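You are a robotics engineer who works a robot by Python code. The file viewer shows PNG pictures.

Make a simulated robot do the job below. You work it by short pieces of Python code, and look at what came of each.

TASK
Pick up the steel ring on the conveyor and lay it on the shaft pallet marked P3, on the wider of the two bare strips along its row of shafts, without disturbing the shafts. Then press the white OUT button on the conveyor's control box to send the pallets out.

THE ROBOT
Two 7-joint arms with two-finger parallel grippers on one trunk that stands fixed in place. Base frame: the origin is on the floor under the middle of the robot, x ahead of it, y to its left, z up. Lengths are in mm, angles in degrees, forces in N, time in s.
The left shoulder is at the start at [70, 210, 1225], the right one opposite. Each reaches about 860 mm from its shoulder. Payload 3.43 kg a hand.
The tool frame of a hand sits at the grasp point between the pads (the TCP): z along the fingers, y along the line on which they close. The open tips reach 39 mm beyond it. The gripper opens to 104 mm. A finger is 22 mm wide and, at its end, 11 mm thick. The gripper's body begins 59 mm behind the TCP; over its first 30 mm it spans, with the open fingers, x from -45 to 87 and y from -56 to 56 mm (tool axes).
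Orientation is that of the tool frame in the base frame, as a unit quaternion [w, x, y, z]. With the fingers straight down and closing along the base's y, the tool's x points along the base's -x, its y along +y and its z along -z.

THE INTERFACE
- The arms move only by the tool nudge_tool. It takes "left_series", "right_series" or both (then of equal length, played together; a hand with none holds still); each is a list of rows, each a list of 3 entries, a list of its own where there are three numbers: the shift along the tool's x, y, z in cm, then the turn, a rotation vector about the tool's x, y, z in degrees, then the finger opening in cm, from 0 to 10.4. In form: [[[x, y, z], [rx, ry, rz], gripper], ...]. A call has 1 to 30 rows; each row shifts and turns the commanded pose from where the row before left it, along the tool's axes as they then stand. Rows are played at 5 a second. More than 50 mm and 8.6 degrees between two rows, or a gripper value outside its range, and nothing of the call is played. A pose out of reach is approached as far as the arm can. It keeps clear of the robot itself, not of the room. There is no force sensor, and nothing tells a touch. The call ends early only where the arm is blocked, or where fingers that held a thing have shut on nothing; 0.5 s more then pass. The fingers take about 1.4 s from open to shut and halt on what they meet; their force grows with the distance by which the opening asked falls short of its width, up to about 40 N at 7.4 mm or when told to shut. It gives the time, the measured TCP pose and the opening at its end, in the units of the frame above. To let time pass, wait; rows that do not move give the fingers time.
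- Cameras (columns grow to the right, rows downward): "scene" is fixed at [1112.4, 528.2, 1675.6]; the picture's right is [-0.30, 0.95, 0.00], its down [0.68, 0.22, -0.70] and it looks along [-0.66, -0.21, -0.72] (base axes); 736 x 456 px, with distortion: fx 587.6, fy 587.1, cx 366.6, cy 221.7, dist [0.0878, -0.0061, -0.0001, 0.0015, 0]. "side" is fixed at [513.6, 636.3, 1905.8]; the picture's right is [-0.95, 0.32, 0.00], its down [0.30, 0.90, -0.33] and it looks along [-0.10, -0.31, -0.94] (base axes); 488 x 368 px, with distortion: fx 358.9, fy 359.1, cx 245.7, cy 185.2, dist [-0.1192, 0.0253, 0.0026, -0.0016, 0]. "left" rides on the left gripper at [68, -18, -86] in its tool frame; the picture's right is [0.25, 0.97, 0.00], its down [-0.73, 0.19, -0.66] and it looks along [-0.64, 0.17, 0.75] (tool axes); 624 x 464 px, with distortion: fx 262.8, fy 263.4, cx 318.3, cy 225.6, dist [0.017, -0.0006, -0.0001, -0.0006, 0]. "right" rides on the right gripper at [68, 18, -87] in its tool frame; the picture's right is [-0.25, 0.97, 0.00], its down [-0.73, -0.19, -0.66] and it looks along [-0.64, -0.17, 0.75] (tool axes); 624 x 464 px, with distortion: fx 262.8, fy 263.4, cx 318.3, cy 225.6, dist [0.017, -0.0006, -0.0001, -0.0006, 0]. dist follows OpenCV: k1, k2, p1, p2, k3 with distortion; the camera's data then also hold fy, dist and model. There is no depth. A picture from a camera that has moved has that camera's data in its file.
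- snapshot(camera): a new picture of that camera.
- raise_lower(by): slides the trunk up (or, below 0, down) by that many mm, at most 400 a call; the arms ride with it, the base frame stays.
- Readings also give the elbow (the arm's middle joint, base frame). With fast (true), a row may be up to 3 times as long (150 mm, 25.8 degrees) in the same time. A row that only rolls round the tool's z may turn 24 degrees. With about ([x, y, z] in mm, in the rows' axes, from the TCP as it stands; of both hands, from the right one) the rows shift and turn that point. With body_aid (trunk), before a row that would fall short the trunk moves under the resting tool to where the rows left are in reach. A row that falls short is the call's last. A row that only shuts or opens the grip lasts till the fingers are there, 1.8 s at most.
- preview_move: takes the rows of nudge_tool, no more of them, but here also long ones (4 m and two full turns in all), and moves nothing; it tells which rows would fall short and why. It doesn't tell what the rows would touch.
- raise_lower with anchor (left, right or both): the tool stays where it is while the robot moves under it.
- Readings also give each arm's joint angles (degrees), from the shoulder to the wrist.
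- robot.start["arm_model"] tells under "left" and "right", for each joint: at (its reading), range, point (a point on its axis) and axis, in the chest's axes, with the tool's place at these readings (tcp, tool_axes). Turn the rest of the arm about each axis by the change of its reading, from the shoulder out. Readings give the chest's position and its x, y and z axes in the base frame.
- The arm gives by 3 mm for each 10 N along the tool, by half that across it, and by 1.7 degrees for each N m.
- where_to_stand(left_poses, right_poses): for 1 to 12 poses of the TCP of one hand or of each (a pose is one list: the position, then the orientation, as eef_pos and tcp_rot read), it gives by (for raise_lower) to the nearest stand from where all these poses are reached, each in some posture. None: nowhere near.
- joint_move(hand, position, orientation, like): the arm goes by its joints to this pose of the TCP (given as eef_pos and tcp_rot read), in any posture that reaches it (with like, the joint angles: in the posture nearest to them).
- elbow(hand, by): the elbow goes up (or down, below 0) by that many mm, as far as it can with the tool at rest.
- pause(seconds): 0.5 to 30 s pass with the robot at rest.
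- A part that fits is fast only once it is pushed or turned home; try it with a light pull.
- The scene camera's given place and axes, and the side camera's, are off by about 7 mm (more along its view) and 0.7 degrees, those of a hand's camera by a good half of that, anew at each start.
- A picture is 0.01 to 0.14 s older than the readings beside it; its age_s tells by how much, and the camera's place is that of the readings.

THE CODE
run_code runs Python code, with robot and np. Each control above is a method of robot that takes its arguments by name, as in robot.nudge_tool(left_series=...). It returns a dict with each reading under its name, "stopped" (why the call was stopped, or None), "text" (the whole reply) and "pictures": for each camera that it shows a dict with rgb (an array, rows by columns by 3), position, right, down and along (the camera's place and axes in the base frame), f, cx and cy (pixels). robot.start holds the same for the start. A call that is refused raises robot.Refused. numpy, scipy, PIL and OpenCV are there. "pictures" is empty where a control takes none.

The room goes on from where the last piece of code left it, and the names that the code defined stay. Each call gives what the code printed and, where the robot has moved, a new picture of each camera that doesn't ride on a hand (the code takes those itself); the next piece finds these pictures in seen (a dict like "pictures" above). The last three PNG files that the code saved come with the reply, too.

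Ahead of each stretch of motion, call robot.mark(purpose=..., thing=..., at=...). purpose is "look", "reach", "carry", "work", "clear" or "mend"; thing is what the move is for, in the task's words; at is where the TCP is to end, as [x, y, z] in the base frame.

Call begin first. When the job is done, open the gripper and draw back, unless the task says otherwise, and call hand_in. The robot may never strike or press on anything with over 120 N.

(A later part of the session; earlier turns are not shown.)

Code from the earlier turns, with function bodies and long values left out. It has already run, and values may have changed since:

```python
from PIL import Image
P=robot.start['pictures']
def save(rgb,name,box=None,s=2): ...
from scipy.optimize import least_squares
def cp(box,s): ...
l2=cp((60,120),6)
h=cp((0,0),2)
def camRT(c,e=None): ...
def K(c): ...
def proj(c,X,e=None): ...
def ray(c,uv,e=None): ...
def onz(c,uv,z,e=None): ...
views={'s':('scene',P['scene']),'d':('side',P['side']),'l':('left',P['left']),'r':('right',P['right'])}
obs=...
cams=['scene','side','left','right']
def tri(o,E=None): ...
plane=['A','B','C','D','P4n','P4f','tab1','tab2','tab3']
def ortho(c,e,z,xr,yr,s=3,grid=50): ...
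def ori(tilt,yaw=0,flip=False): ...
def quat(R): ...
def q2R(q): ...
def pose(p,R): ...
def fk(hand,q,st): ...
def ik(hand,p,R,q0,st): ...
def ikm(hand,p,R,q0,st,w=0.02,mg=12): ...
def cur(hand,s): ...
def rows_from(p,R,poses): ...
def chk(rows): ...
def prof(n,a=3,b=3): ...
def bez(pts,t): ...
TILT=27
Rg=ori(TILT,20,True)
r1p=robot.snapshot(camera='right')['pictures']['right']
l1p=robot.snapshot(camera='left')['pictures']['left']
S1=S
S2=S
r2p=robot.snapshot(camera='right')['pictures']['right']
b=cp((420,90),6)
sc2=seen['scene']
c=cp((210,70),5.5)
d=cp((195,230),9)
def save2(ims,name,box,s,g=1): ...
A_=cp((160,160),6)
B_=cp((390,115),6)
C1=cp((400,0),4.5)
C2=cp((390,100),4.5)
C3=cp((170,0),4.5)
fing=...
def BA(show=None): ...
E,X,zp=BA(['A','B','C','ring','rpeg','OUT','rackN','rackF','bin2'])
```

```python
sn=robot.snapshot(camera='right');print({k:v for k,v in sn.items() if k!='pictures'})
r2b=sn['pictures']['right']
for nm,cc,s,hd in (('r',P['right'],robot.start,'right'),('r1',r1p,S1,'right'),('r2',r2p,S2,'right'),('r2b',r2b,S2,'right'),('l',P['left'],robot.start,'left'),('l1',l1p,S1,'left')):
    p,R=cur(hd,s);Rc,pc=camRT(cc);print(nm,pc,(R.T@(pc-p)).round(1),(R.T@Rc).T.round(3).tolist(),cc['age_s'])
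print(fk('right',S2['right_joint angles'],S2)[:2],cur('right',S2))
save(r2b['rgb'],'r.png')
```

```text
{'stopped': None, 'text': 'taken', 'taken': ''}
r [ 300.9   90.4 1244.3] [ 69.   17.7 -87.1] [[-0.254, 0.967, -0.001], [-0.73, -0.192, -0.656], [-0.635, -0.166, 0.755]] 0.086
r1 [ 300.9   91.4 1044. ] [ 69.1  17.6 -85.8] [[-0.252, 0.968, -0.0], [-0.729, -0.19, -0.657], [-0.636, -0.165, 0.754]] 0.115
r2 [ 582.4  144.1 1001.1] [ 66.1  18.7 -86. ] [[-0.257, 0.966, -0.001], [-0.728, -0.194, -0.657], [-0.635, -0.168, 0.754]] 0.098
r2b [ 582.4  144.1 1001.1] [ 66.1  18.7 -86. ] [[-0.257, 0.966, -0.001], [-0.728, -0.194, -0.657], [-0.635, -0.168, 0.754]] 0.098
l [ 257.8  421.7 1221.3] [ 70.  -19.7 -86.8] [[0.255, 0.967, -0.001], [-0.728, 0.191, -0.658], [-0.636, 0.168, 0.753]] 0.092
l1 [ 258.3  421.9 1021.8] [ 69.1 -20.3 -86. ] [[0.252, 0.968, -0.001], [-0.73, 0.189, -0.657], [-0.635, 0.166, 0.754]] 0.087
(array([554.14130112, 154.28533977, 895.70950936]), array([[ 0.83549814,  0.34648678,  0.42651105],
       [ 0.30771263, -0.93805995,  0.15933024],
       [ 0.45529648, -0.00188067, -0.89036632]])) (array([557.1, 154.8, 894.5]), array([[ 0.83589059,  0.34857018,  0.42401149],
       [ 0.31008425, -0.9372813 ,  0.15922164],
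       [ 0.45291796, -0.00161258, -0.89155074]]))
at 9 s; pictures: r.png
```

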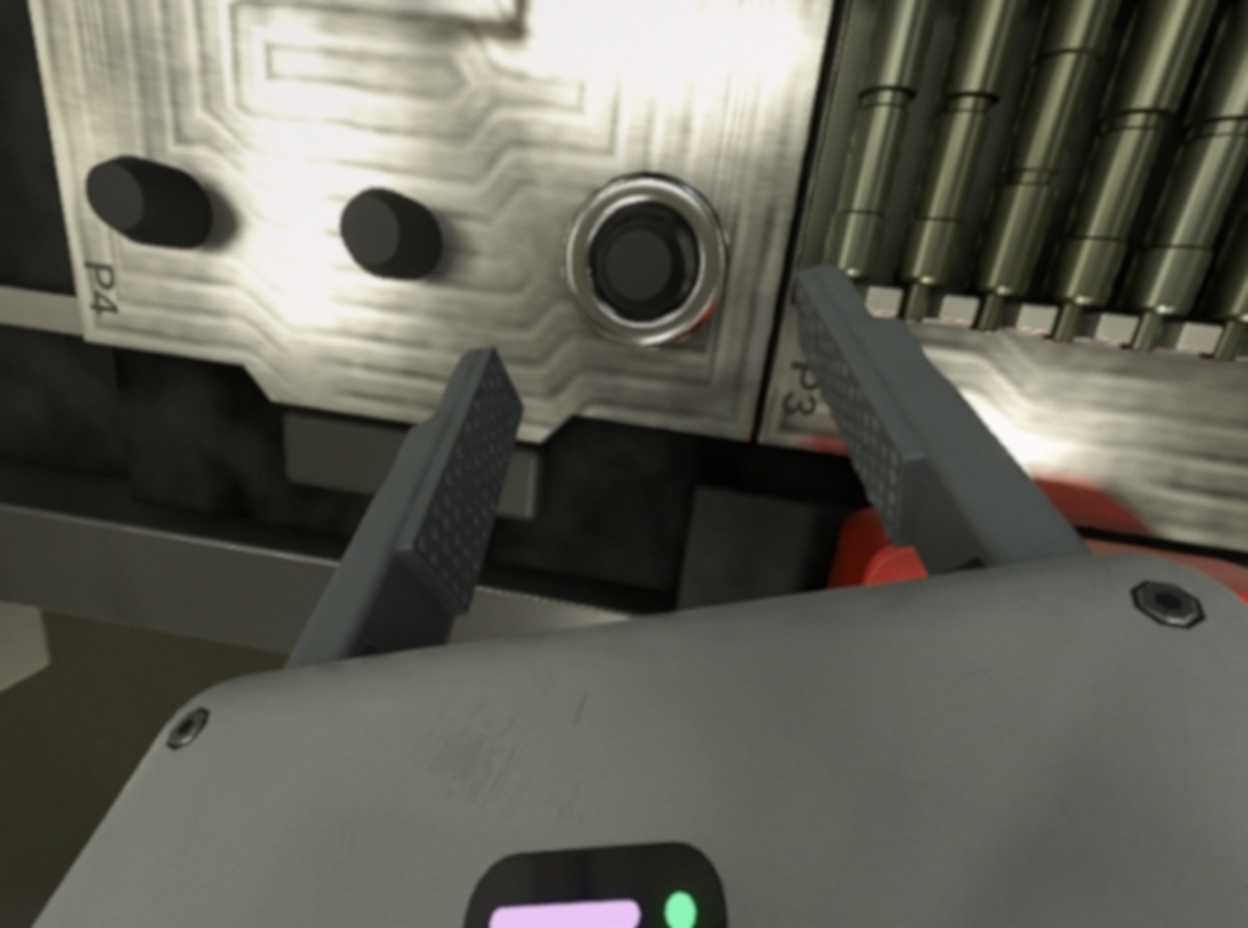

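```python
MOUNT={'right':dict(P['right'],position=np.array([68,18,-87.]),right=[-0.254,0.967,0],down=[-0.729,-0.192,-0.657],along=[-0.635,-0.167,0.754]),
'left':dict(P['left'],position=np.array([68,-18,-86.]),right=[0.254,0.967,0],down=[-0.729,0.192,-0.657],along=[-0.635,0.167,0.754])}
vstate={'r':robot.start,'l':robot.start,'r1':S1,'l1':S1,'r2':S2}
def tcp_avg(k):
    hd,cc=views[k];p,R=cur(hd,vstate[k]);return (p+np.array(cc['position'])-R@MOUNT[hd]['position'])/2
def BA(show=None):
    global VC
    names=list(obs); X0=np.array([tri(obs[n]) for n in names]);hv=list(vstate)
    ops=sorted({round(f[1][f[2]+'_opening']) for f in fing if f[1][f[2]+'_opening']<102});no=len(ops);n0=28+no;n1=n0+3*len(hv)
    base={k:tcp_avg(k)+cur(views[k][0],vstate[k])[1]@MOUNT[views[k][0]]['position'] for k in hv}
    def vc(v): 
        o={k:views[k][1] for k in views}
        for i,k in enumerate(hv): o[k]=dict(o[k],position=base[k]+v[n0+3*i:n0+3*i+3])
        return o
    def res(v):
        E={n:v[6*i:6*i+6] for i,n in enumerate(cams)};X=v[n1:].reshape(-1,3);r=[(v[25]-10.8)/.7,(v[26]-38.9)/0.4]+list(v[n0:n1]/.7);V=vc(v)
        for n in cams:
            sg=np.array([4,4,8,.45,.45,.45])*(1 if n in('scene','side') else .55)
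            r+=list(E[n]/sg)
        for k in views:
            ii=[i for i,n in enumerate(names) if k in obs[n]]
            if ii: r+=list(((proj(V[k],X[ii],E[views[k][0]])-np.array([obs[names[i]][k] for i in ii]))/.6).ravel())
        r+=[(x[2]-v[24])/.3 for n,x in zip(names,X) if n in plane]
        for k,s,hd,sx,sy,bs,uv in fing:
            o=s[hd+'_opening'];z=(v[26] if o>=102 else v[28+ops.index(round(o))])-bs*v[27];t=np.array([sx*v[25],sy*o/2,z]);cn=views[k][0]
            if cn==hd: r+=list((proj(MOUNT[hd],t,E[cn])[0]-uv)/.8)
            else:
                p,R=cur(hd,s);r+=list((proj(V[k],p+R@t,E[cn])[0]-uv)/1.2)
        return np.array(r)
    s=least_squares(res,np.r_[np.zeros(24),X0[0,2],10.5,39,66,[35]*no,np.zeros(3*len(hv)),X0.ravel()],loss='soft_l1',f_scale=2,max_nfev=25)
    v=s.x;E={n:v[6*i:6*i+6] for i,n in enumerate(cams)};X=dict(zip(names,v[n1:].reshape(-1,3)));VC=vc(v)
    sd=np.sqrt(np.diag(np.linalg.inv(s.jac.T@s.jac)))
    for n in cams: print(n,E[n].round(2))
    print('z,w,tip,L,tips',ops,v[24:n0].round(1),sd[24:n0].round(1),s.fun[-2*len(fing):].round(1))
    for i,k in enumerate(hv): print(k,'tcp',(tcp_avg(k)+v[n0+3*i:n0+3*i+3]).round(1),vstate[k][views[k][0]+'_eef_pos'])
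    for n in (show or names): print(n,X[n].round(1))
    return E,X,v[24]
E,X,zp=BA(['A','B','C','ring','rpeg','OUT','rackN','rackF','bin2'])
for uv in (B_(150,103),B_(190,120),B_(255,225),B_(285,265),B_(370,272),B_(440,380),B_(520,465),B_(715,705)):
    o,dd=ray(MOUNT['right'],uv,E['right']);print((o+dd*(10.5-o[0])/dd[0]).round(1))
for uv in (B_(265,168),B_(258,240),B_(368,172)): print('rack',onz(VC['r2'],uv,X['rackN'][2],E['right']).round(1))
for uv in (c(392,340),c(848,325),c(620,88),c(620,577)): print(onz(VC['r2'],uv,X['ring'][2]-2,E['right']).round(1))
```

```text
scene [ 3.62 -3.34 13.43 -0.14  0.23  0.61]
side [-1.69  0.02  7.2  -0.23  0.13  0.21]
left [ 0.26  0.2   1.57  0.23 -0.38 -0.02]
right [-3.13  2.08 -3.1   0.18  0.16 -0.07]
z,w,tip,L,tips [79] [797.3  10.5  39.   68.   34.3] [0.9 0.1 0.4 0.3 0.5] [-0.1  0.3 -0.5 -0.  -0.1  0.5 -1.  -0.1  0.9 -0.2  0.8  0.1 -0.  -1.
  1.   0.6 -0.5 -0.5 -0.2 -0.5  0.4  0.8 -0.6 -0.4 -0.3 -0.1 -0.3  1.2
 -0.2 -0.3  0.6  0.3 -0.2 -1.4  0.3 -1.3  0.3  0.  -0.6 -0.1  0.4  0.7
  0.  -0.9  0.1 -0.5  0.5 -0.1  0.3 -0.7  0.2 -0.7 -1.4 -0.3 -0.3 -0.7]
r tcp [ 369.2   72.9 1157.3] [369.9, 72.7, 1157.2]
l tcp [ 326.4  440.3 1135.6] [327.6, 441.2, 1134.3]
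r1 tcp [369.   73.3 957.7] [369.8, 73.6, 958.1]
l1 tcp [326.3 440.1 935.9] [327.2, 442.0, 935.6]
r2 tcp [556.9 154.5 893.4] [557.1, 154.8, 894.5]
A [535.5 118.4 797.3]
B [764.4 118.  797.4]
C [ 764.7 -174.1  797.4]
ring [596.2 169.8 809.2]
rpeg [594.6 170.  820.2]
OUT [353.7 703.9 833.1]
rackN [594.6 111.3 818.7]
rackF [690.5 110.9 819.8]
bin2 [525.2  87.  861.8]
[10.5 47.6 34. ]
[10.5 49.3 29.4]
[10.5 48.6 11.6]
[10.5 48.6  5.6]
[10.5 52.8  2.5]
[ 10.5  51.9 -10.5]
[ 10.5  52.4 -19.5]
[ 10.5  52.3 -38.5]
rack [596.7  94.9 818.7]
rack [589.2  93.9 818.7]
rack [597.5  84.3 818.7]
[592.6 199.5 807.2]
[601.2 140.6 807.2]
[625.3 173.1 807.2]
[566.1 165.5 807.2]
at 9 s; pictures: none, as the robot has not moved
```

```python
ring=X['ring'].copy();hd_=np.array([np.cos(np.radians(20)),np.sin(np.radians(20)),0])
g=ring-4*hd_+10.5*Rg[:,0]-30.5*Rg[:,2];g[2]=zp+1.8+10.5*Rg[2,0]-32.7*Rg[2,2]
p0=np.array([556.9,154.5,893.4]);print(g)
poses=[(p0+(g-p0)*t,Rg,7.0) for t in prof(8,1,4)]
rows=rows_from(p0,Rg,poses);chk(rows);pv=robot.preview_move(right_series=rows)['text'];print(pv)
assert 'every row' in pv
robot.mark(purpose='reach',thing='steel ring',at=[float(a) for a in g])
S=S3=robot.nudge_tool(right_series=rows);print(S['text'])
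r3p=robot.snapshot(camera='right')['pictures']['right'];save(r3p['rgb'],'r.png')
views['r3']=('right',r3p);vstate['r3']=S3;print(tcp_avg('r3'))
sc3=robot.snapshot(camera='scene')['pictures']['scene'];save(sc3['rgb'],'s.png',(200,250,310,360),9)
```

```text
[588.19999847 166.86092033 833.03669863]
8 rows, max 12.565478627599148 0.0
every row is in reach
time: 10.5
left_eef_pos: [326.8, 441.5, 935.8]
left_tcp_rot: [-0.001, 0.0, 1.0, -0.001]
left_opening: 104.1
left_joint angles: [2.2, 130.2, 0.0, 123.5, -66.9, 33.9, 129.9]
left_elbow: [91.4, 483.6, 1256.4]
right_eef_pos: [586.9, 166.4, 835.1]
right_tcp_rot: [-0.042, 0.956, 0.172, 0.233]
right_opening: 69.6
right_joint angles: [108.0, -15.2, -107.8, 68.0, -63.3, -0.5, -24.1]
right_elbow: [392.1, -86.6, 1121.1]
right joints allow a turn about the tool's z of: [210.0, -90.0]
trunk travel left (down, up): [-519.0, 421.0]
chest position: [3.6, 4.0, 1024.8]
chest axes: [[1.0, 0.0, -0.003], [0.0, 1.0, -0.0025], [0.003, 0.0025, 1.0]]
[586.87713469 166.4978924  834.43528647]
at 11 s; pictures: scene, side, r.png, s.png
```

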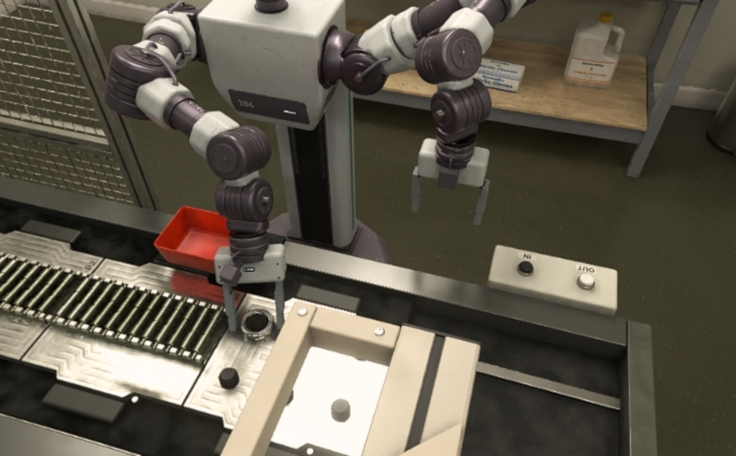

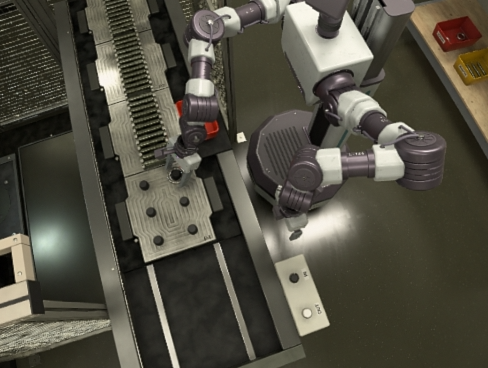

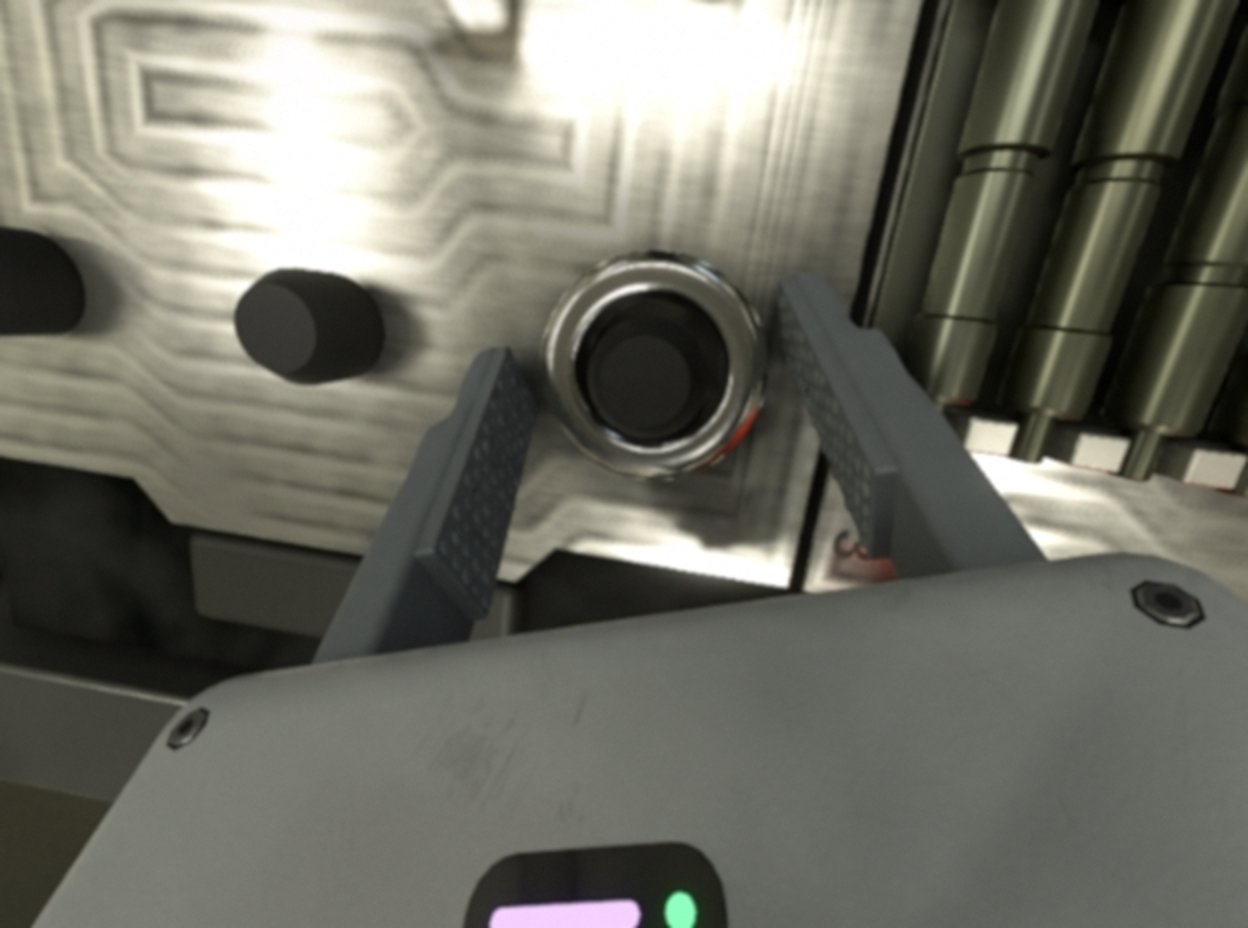

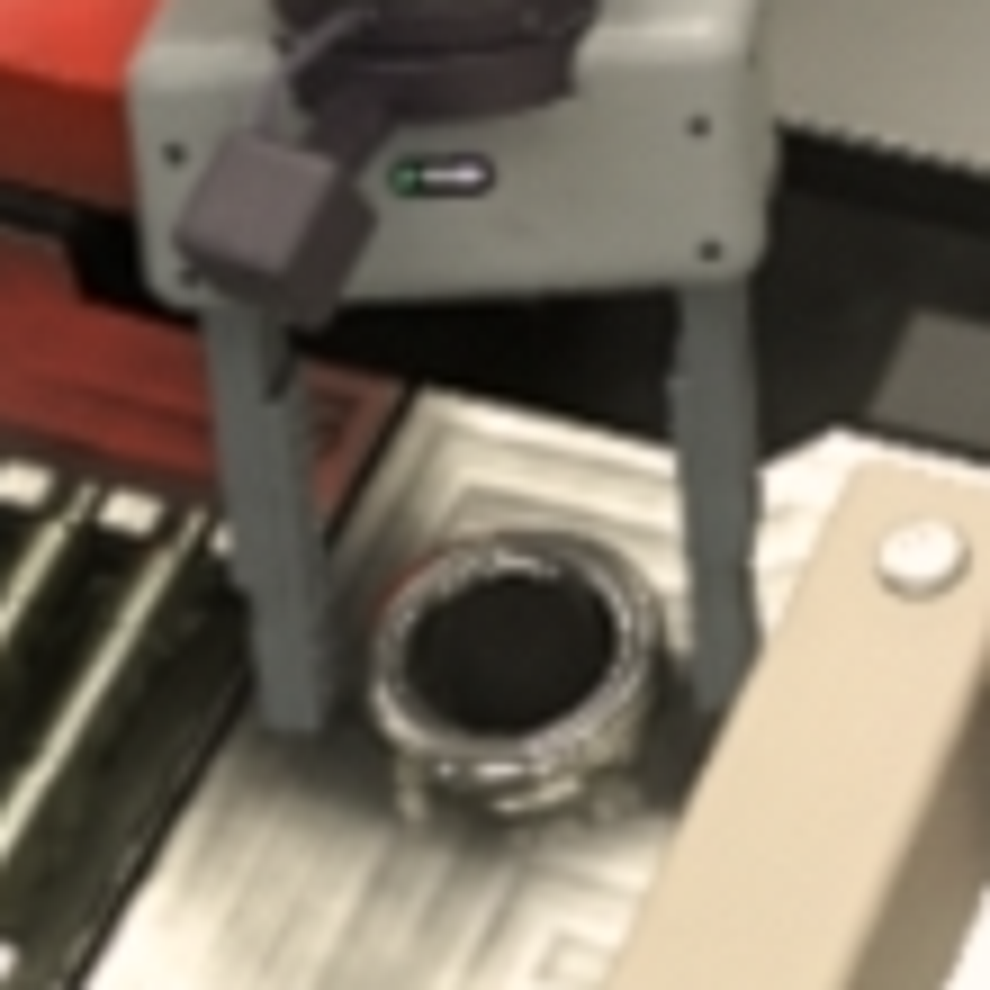

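```python
for n,uv in dict(A=h(796,588),tab1=h(554,550),tab2=h(133,478),tab3=h(171,521),rpeg=h(640,384),ring=h(651,366)).items(): obs[n]['r3']=uv
fing+=[('r3',S3,'right',1,-1,0,h(508,346)),('r3',S3,'right',1,-1,1,h(433,552)),('r3',S3,'right',-1,-1,1,h(486,616)),('r3',S3,'right',1,1,0,h(780,282)),('r3',S3,'right',1,1,1,h(875,475))]
E,X,zp=BA(['A','B','ring','rpeg','OUT','rackF'])
save(r3p['rgb'],'r.png',(210,110,470,320),5)
```

```text
scene [ 4.06 -3.42 13.89 -0.15  0.21  0.59]
side [-1.62  0.12  7.67 -0.22  0.13  0.18]
left [ 0.22  0.18  1.75  0.25 -0.37 -0.03]
right [-3.14  2.03 -2.85  0.19  0.18 -0.12]
z,w,tip,L,tips [70, 79] [797.2  10.4  39.   67.8  32.3  34.2] [0.8 0.1 0.4 0.3 0.5 0.4] [-0.3  0.3 -0.8 -0.2 -0.3  0.3 -1.4 -0.5  0.7 -0.1  0.5 -0.  -0.2 -1.1
  0.6  0.3 -0.2 -0.3  0.  -0.5  0.6  0.8 -0.5 -0.7 -0.1  0.1 -0.1  1.2
 -0.1 -0.2  0.7  0.1 -0.3 -1.5  0.3 -1.4  0.2  0.2 -0.5  0.2  0.4  0.5
  0.  -0.9  0.1 -0.5  0.5 -0.1  0.3 -0.8  0.3 -0.7 -1.5 -0.5 -0.4 -0.8
  0.8 -0.2  0.5  0.2  1.3  2.2 -1.5 -0.7 -1.1 -0.2]
r tcp [ 369.3   73.  1157.3] [369.9, 72.7, 1157.2]
l tcp [ 326.4  440.3 1135.6] [327.6, 441.2, 1134.3]
r1 tcp [369.   73.4 957.8] [369.8, 73.6, 958.1]
l1 tcp [326.2 440.1 935.9] [327.2, 442.0, 935.6]
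r2 tcp [556.9 154.6 893.5] [557.1, 154.8, 894.5]
r3 tcp [586.9 166.2 834.3] [586.9, 166.4, 835.1]
A [535.9 118.3 797.2]
B [764.3 118.3 797.3]
ring [596.7 169.9 808.3]
rpeg [594.1 170.5 820.8]
OUT [353.5 703.8 833. ]
rackF [690.4 111.1 819.7]
at 11 s; pictures: r.png
```

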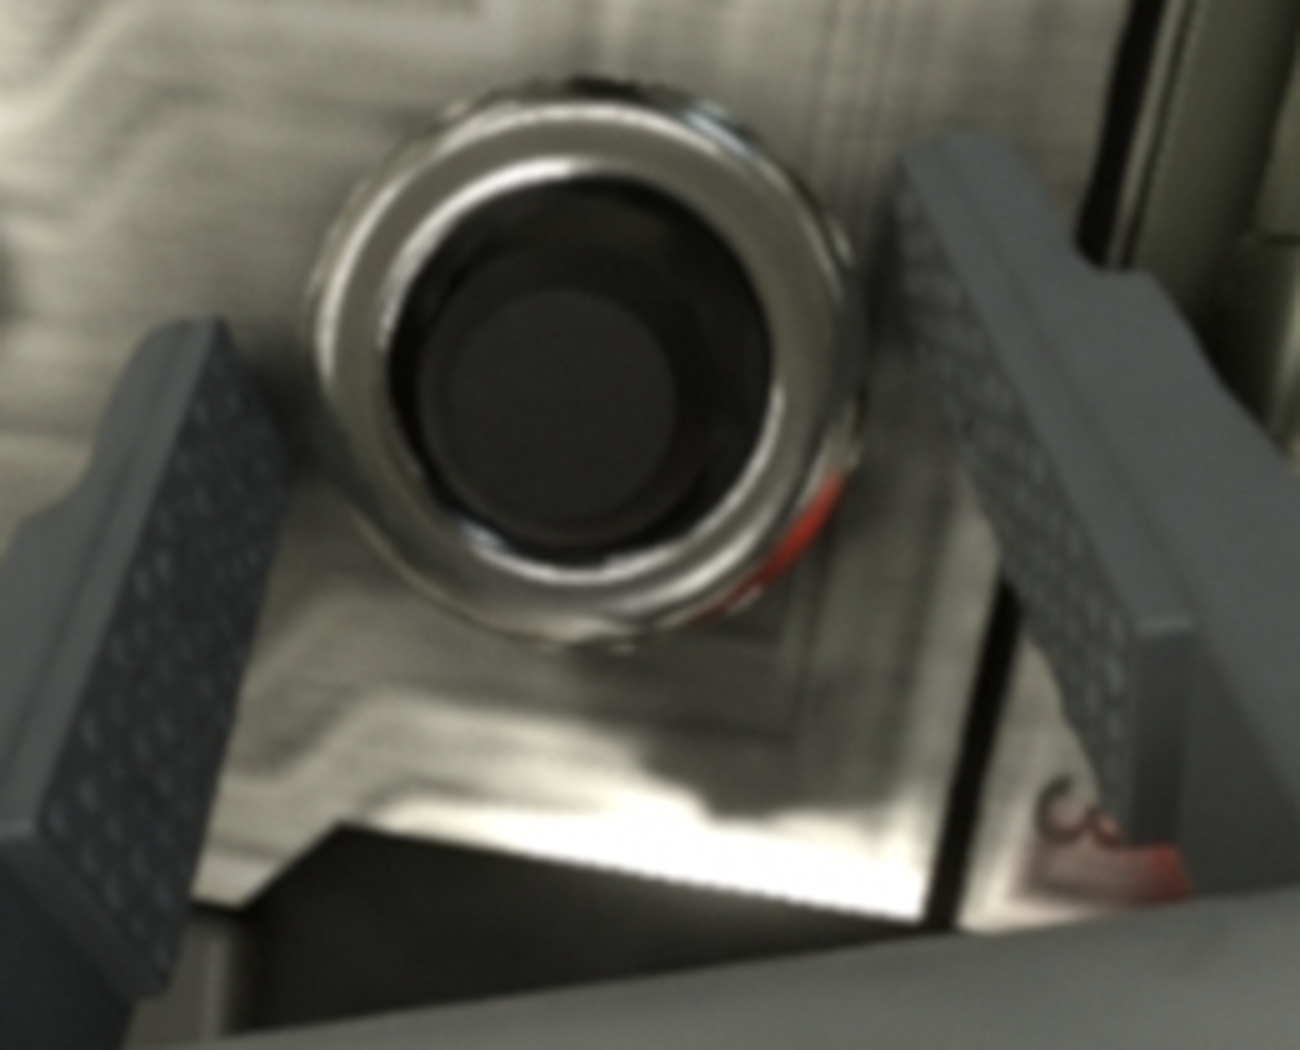

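```python
p0=np.array([586.9,166.2,834.3]);g2=p0+1.5*hd_+[0,0,-3.5]
robot.mark(purpose='reach',thing='steel ring',at=[float(a) for a in g2])
S=S4=robot.nudge_tool(right_series=rows_from(p0,Rg,[(g2,Rg,6.4),(g2,Rg,0)]));print(S['text'])
r4p=robot.snapshot(camera='right')['pictures']['right'];save(r4p['rgb'],'r.png',(210,110,470,320),5)
views['r4']=('right',r4p);vstate['r4']=S4;print(tcp_avg('r4'))
sc4=robot.snapshot(camera='scene')['pictures']['scene'];save(sc4['rgb'],'s.png',(200,250,310,360),9)
for k in 's':
    Image.fromarray(np.vstack([ortho(VC[k],E[views[k][0]],zp,(660,830),(-200,140),3.2,25) for k in 'sd'])).save('o.png')
```

```text
time: 11.8
left_eef_pos: [326.7, 441.5, 935.7]
left_tcp_rot: [-0.001, 0.0, 1.0, -0.001]
left_opening: 104.1
left_joint angles: [2.0, 130.2, 0.0, 123.4, -66.8, 33.9, 129.8]
left_elbow: [91.0, 478.5, 1253.7]
right_eef_pos: [587.8, 168.9, 832.5]
right_tcp_rot: [-0.041, 0.958, 0.169, 0.23]
right_opening: 59.7
right_joint angles: [107.7, -15.8, -108.1, 66.6, -63.4, 0.1, -24.5]
right_elbow: [388.8, -85.1, 1114.4]
right joints allow a turn about the tool's z of: [210.0, -90.0]
trunk travel left (down, up): [-519.0, 421.0]
chest position: [3.0, 3.9, 1024.8]
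chest axes: [[1.0, 0.0, -0.0023], [0.0, 1.0, -0.0024], [0.0023, 0.0024, 1.0]]
[588.85310019 167.54014753 832.96128298]
at 12 s; pictures: scene, side, r.png, s.png, o.png
```

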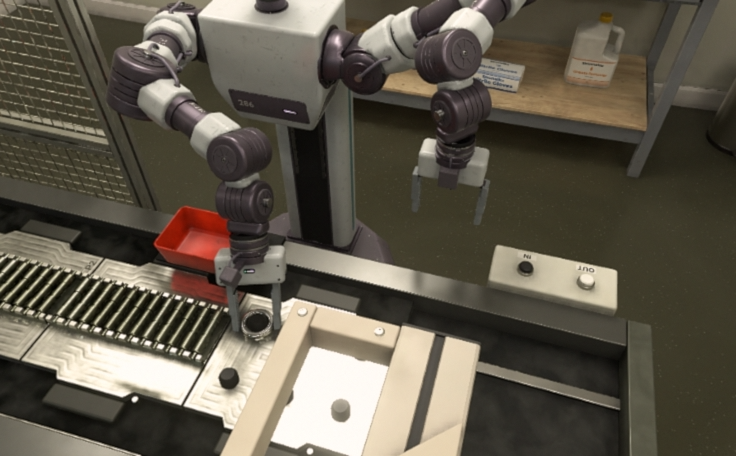

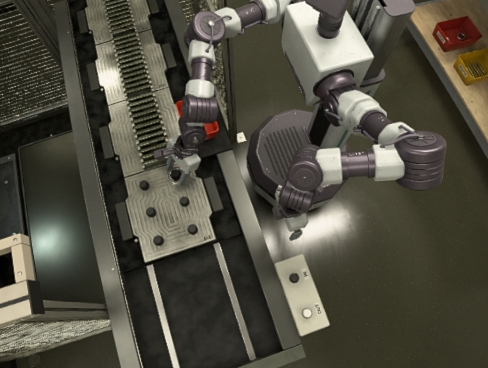

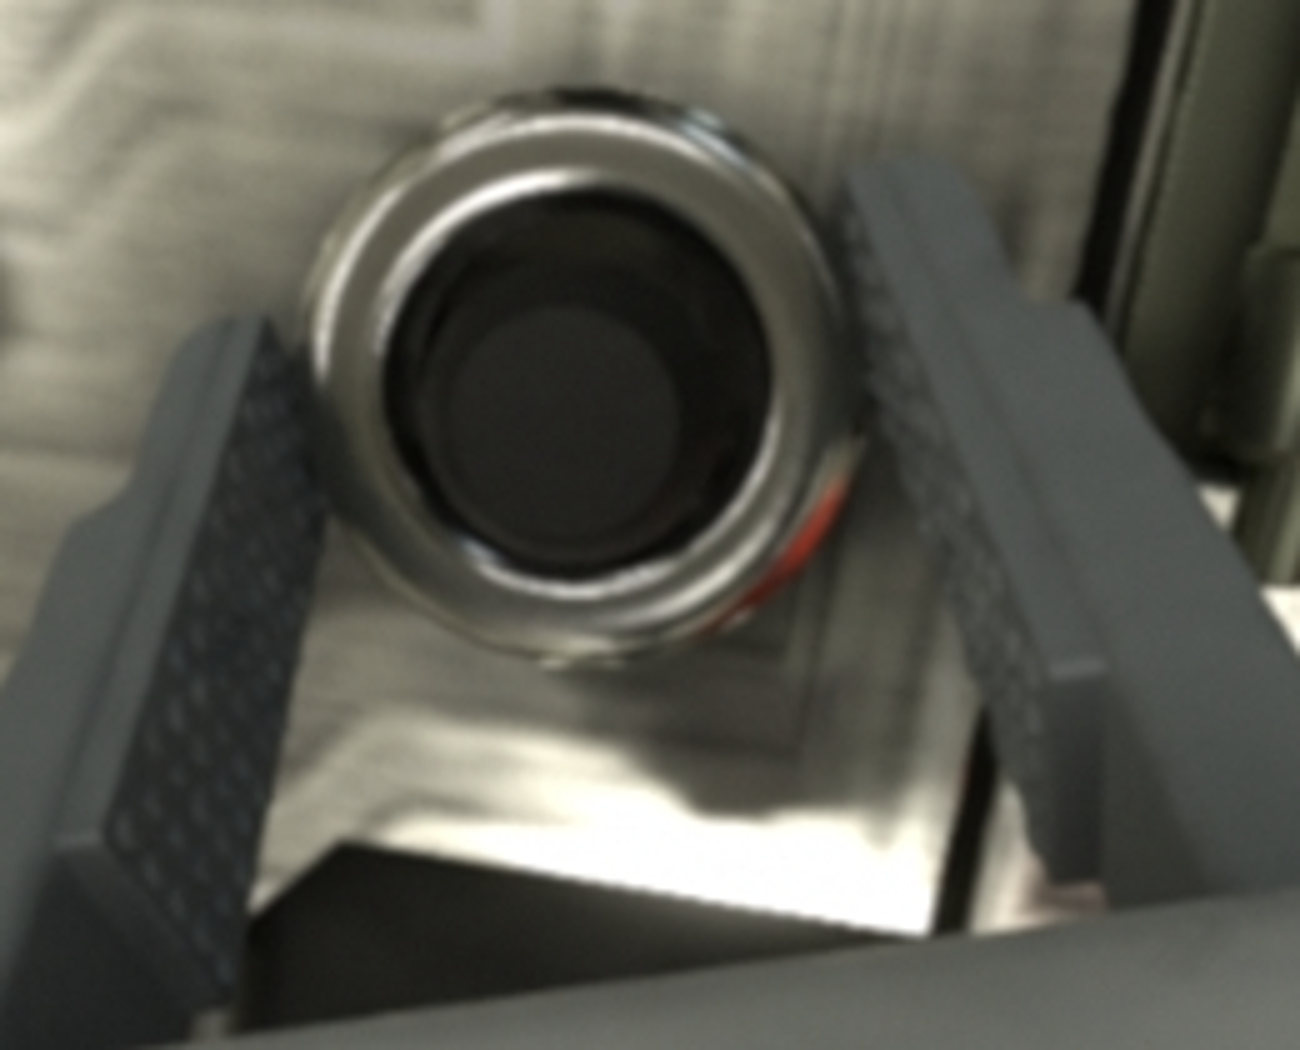

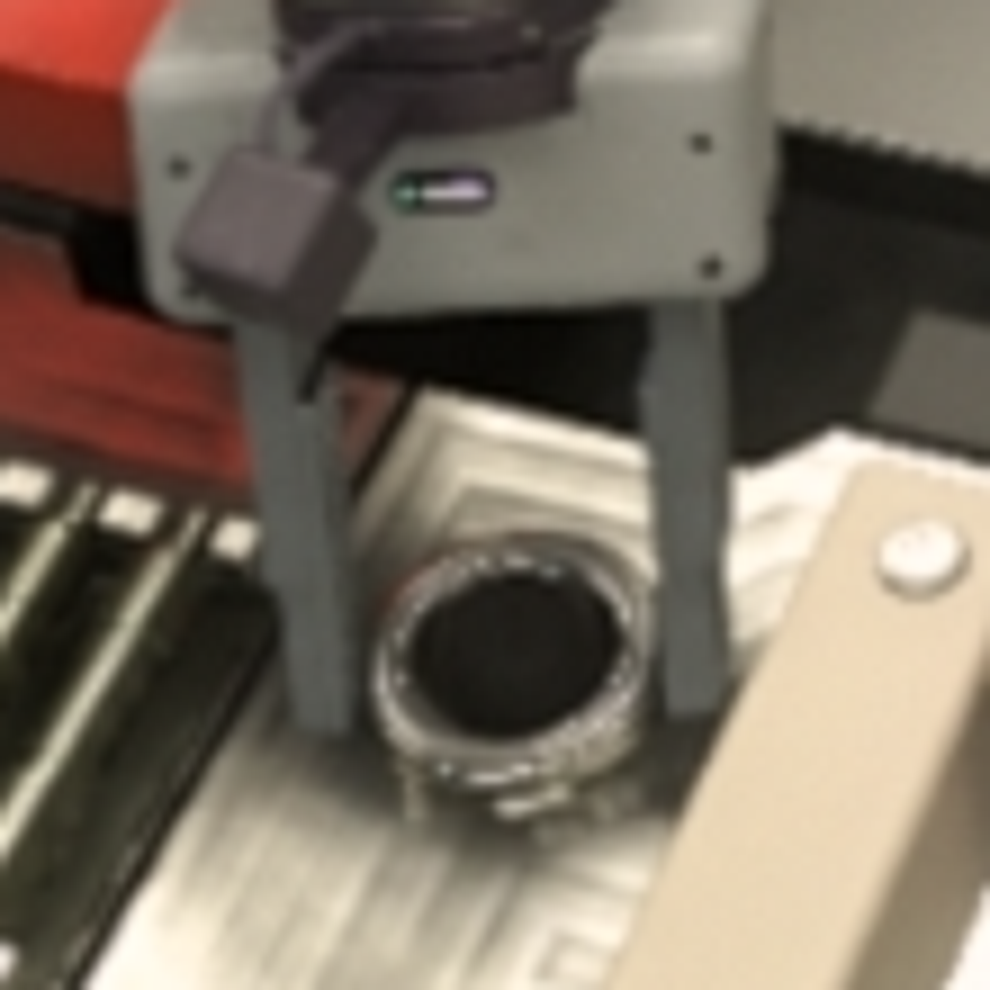

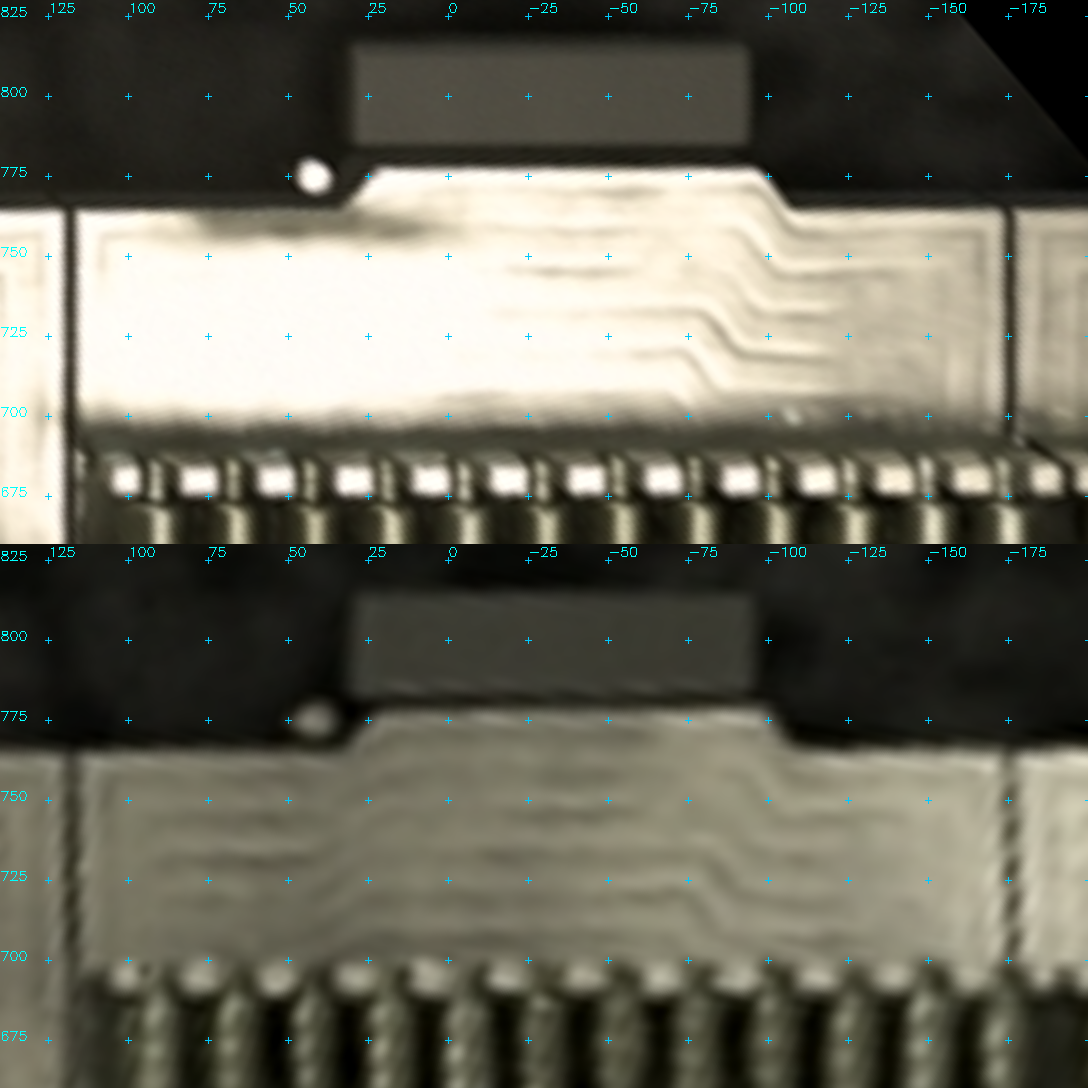

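```python
pg=np.array([588.5,167.2,832.0])
up=pg+[0,0,48]
robot.mark(purpose='carry',thing='steel ring',at=[float(a) for a in up])
S=S5=robot.nudge_tool(right_series=rows_from(pg,Rg,[(pg+(up-pg)*t,Rg,0) for t in prof(5,2,1)]));print(S['text'])
r5p=robot.snapshot(camera='right')['pictures']['right'];save(r5p['rgb'],'r.png',(210,110,470,320),5)
views['r5']=('right',r5p);vstate['r5']=S5;print(tcp_avg('r5'))
sc5=robot.snapshot(camera='scene')['pictures']['scene'];save(sc5['rgb'],'s.png',(200,250,310,360),9)
```

```text
time: 13.2
left_eef_pos: [327.0, 441.6, 935.7]
left_tcp_rot: [-0.001, 0.0, 1.0, -0.001]
left_opening: 104.1
left_joint angles: [2.2, 130.3, 0.0, 123.5, -66.9, 33.9, 129.9]
left_elbow: [91.3, 481.0, 1255.1]
right_eef_pos: [589.7, 168.3, 878.0]
right_tcp_rot: [-0.04, 0.958, 0.169, 0.229]
right_opening: 59.7
right_joint angles: [112.3, -15.6, -105.5, 65.5, -66.4, 4.2, -25.6]
right_elbow: [384.0, -83.7, 1143.3]
right joints allow a turn about the tool's z of: [210.0, -90.0]
trunk travel left (down, up): [-519.0, 421.0]
chest position: [4.7, 4.6, 1024.4]
chest axes: [[1.0, 0.0, -0.0034], [0.0, 1.0, -0.0027], [0.0034, 0.0027, 1.0]]
[589.56947747 167.17302007 876.92096153]
at 13 s; pictures: scene, side, r.png, s.png
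```

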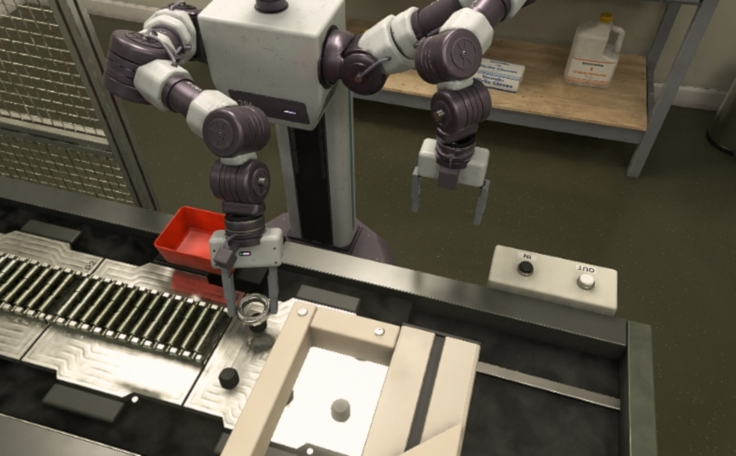

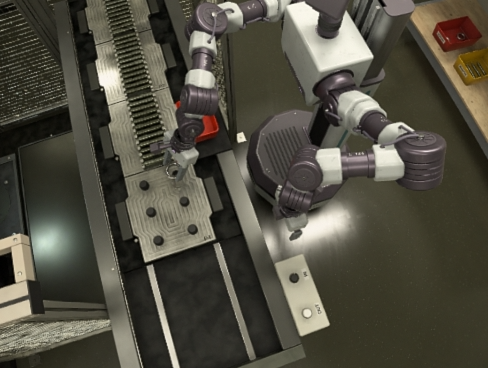

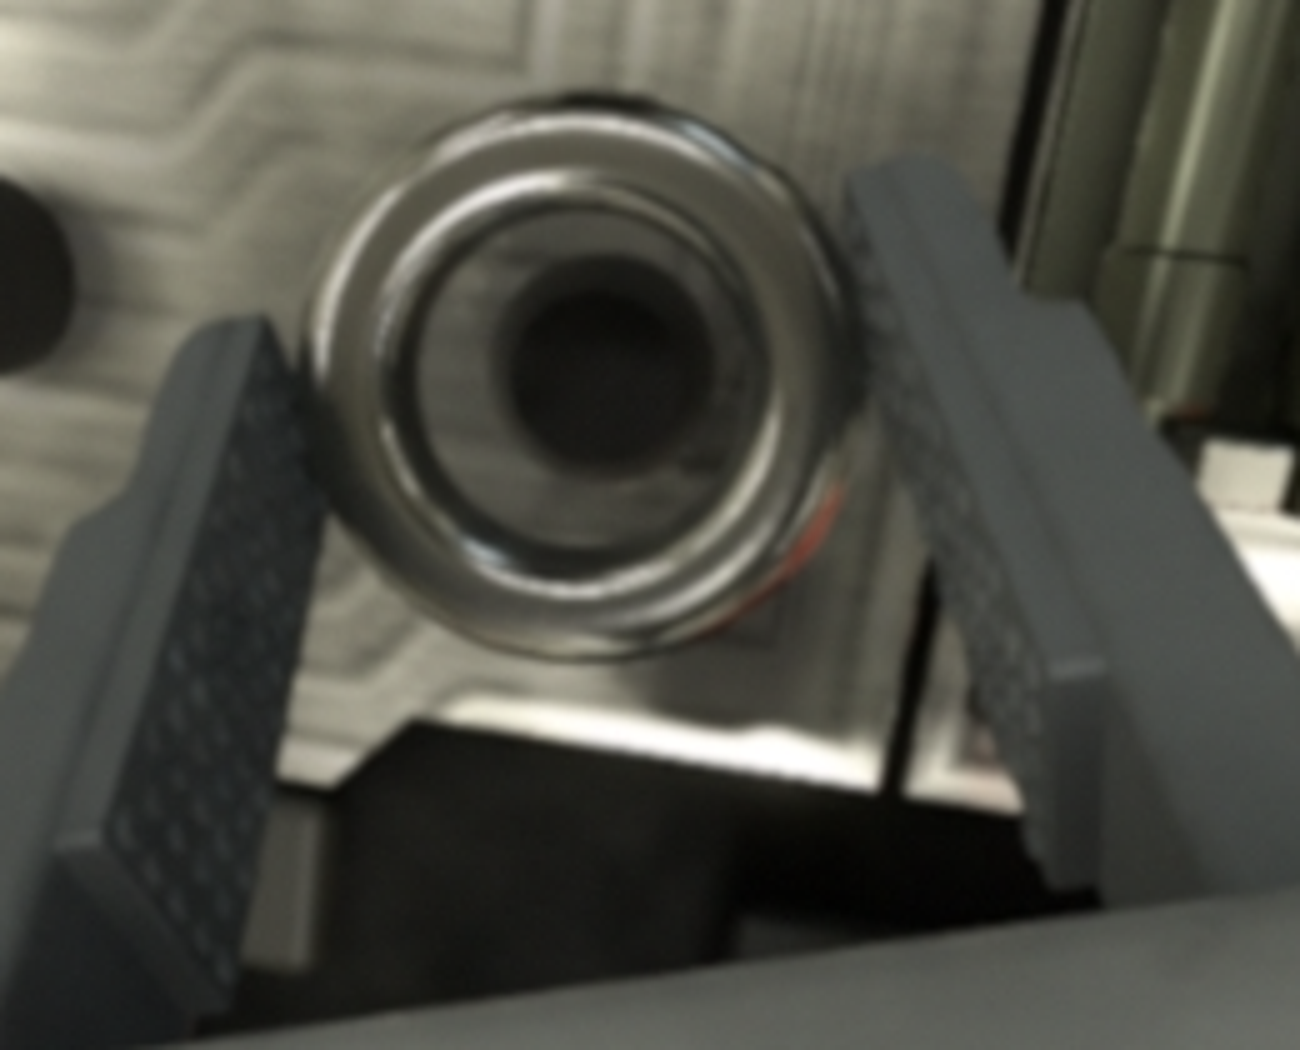

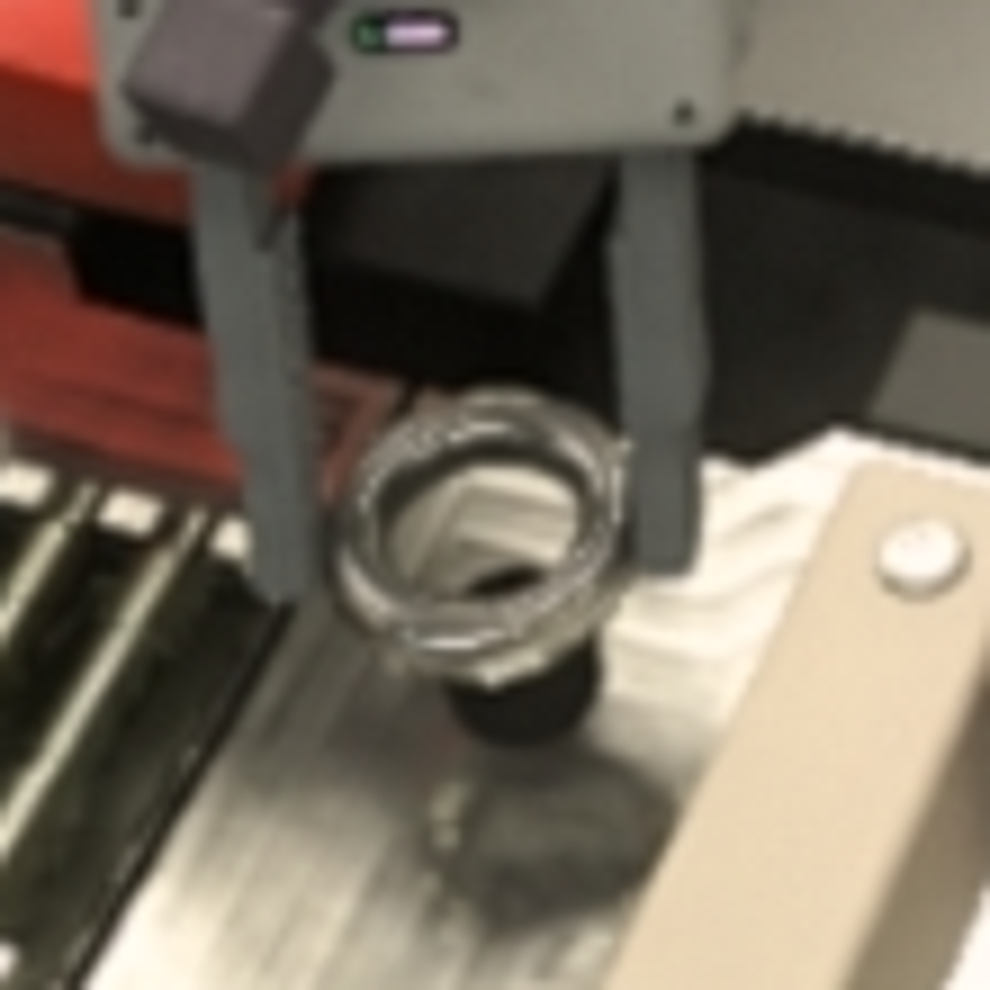

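```python
YP=8;Rp=ori(TILT,YP,True);hp=np.array([np.cos(np.radians(YP)),np.sin(np.radians(YP)),0])
place=np.array([733,-35,832.])-8.7*hp
p0=np.array([589.2,167.3,877.5]);ov=place+[0,0,30]
poses=[(bez([p0,[690,140,897],ov+[0,15,38],ov],t),ori(TILT,20+(YP-20)*t,True),0) for t in prof(14,3,3)]
print(np.array([a[0] for a in poses]).round(0).tolist())
rows=rows_from(p0,Rg,poses);chk(rows)
pv=robot.preview_move(right_series=rows_from(p0,Rg,poses+[(place,Rp,0)]))['text'];print(pv);assert 'every row' in pv
robot.mark(purpose='carry',thing='steel ring',at=[float(a) for a in ov])
S=S6=robot.nudge_tool(right_series=rows);print(S['text'])
r6p=robot.snapshot(camera='right')['pictures']['right'];save(r6p['rgb'],'r.png')
views['r6']=('right',r6p);vstate['r6']=S6;print(tcp_avg('r6'),ov)
sc6=robot.snapshot(camera='scene')['pictures']['scene'];save(sc6['rgb'],'s.png',(10,280,210,430),6)
Image.fromarray(ortho(r6p,E['right'],zp,(660,830),(-200,140),3.6,25)).save('o.png')
```

```text
[[596.0, 165.0, 879.0], [609.0, 160.0, 881.0], [627.0, 149.0, 884.0], [648.0, 131.0, 888.0], [666.0, 110.0, 890.0], [682.0, 86.0, 891.0], [695.0, 61.0, 891.0], [705.0, 36.0, 890.0], [713.0, 13.0, 887.0], [719.0, -7.0, 882.0], [722.0, -23.0, 875.0], [724.0, -31.0, 869.0], [724.0, -35.0, 865.0], [724.0, -36.0, 862.0]]
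14 rows, max 28.457519904663506 1.0909090909090953
every row is in reach
time: 16.4
left_eef_pos: [327.2, 441.5, 935.6]
left_tcp_rot: [-0.001, 0.0, 1.0, -0.001]
left_opening: 104.1
left_joint angles: [2.4, 130.1, -0.2, 123.5, -66.9, 33.9, 129.7]
left_elbow: [91.3, 481.0, 1255.1]
right_eef_pos: [724.4, -36.3, 861.2]
right_tcp_rot: [-0.015, 0.969, 0.068, 0.235]
right_opening: 59.7
right_joint angles: [107.4, 1.4, -114.3, 53.1, -61.3, 8.3, -41.5]
right_elbow: [414.9, -191.1, 1118.9]
right joints allow a turn about the tool's z of: [360.0, -150.0]
trunk travel left (down, up): [-519.0, 421.0]
chest position: [3.7, 2.0, 1023.9]
chest axes: [[1.0, 0.0, -0.004], [0.0, 1.0, -0.0018], [0.004, 0.0018, 1.0]]
[724.16446571 -36.97504942 860.58377059] [724.3846678  -36.21080598 862.        ]
at 16 s; pictures: scene, side, r.png, s.png, o.png
```

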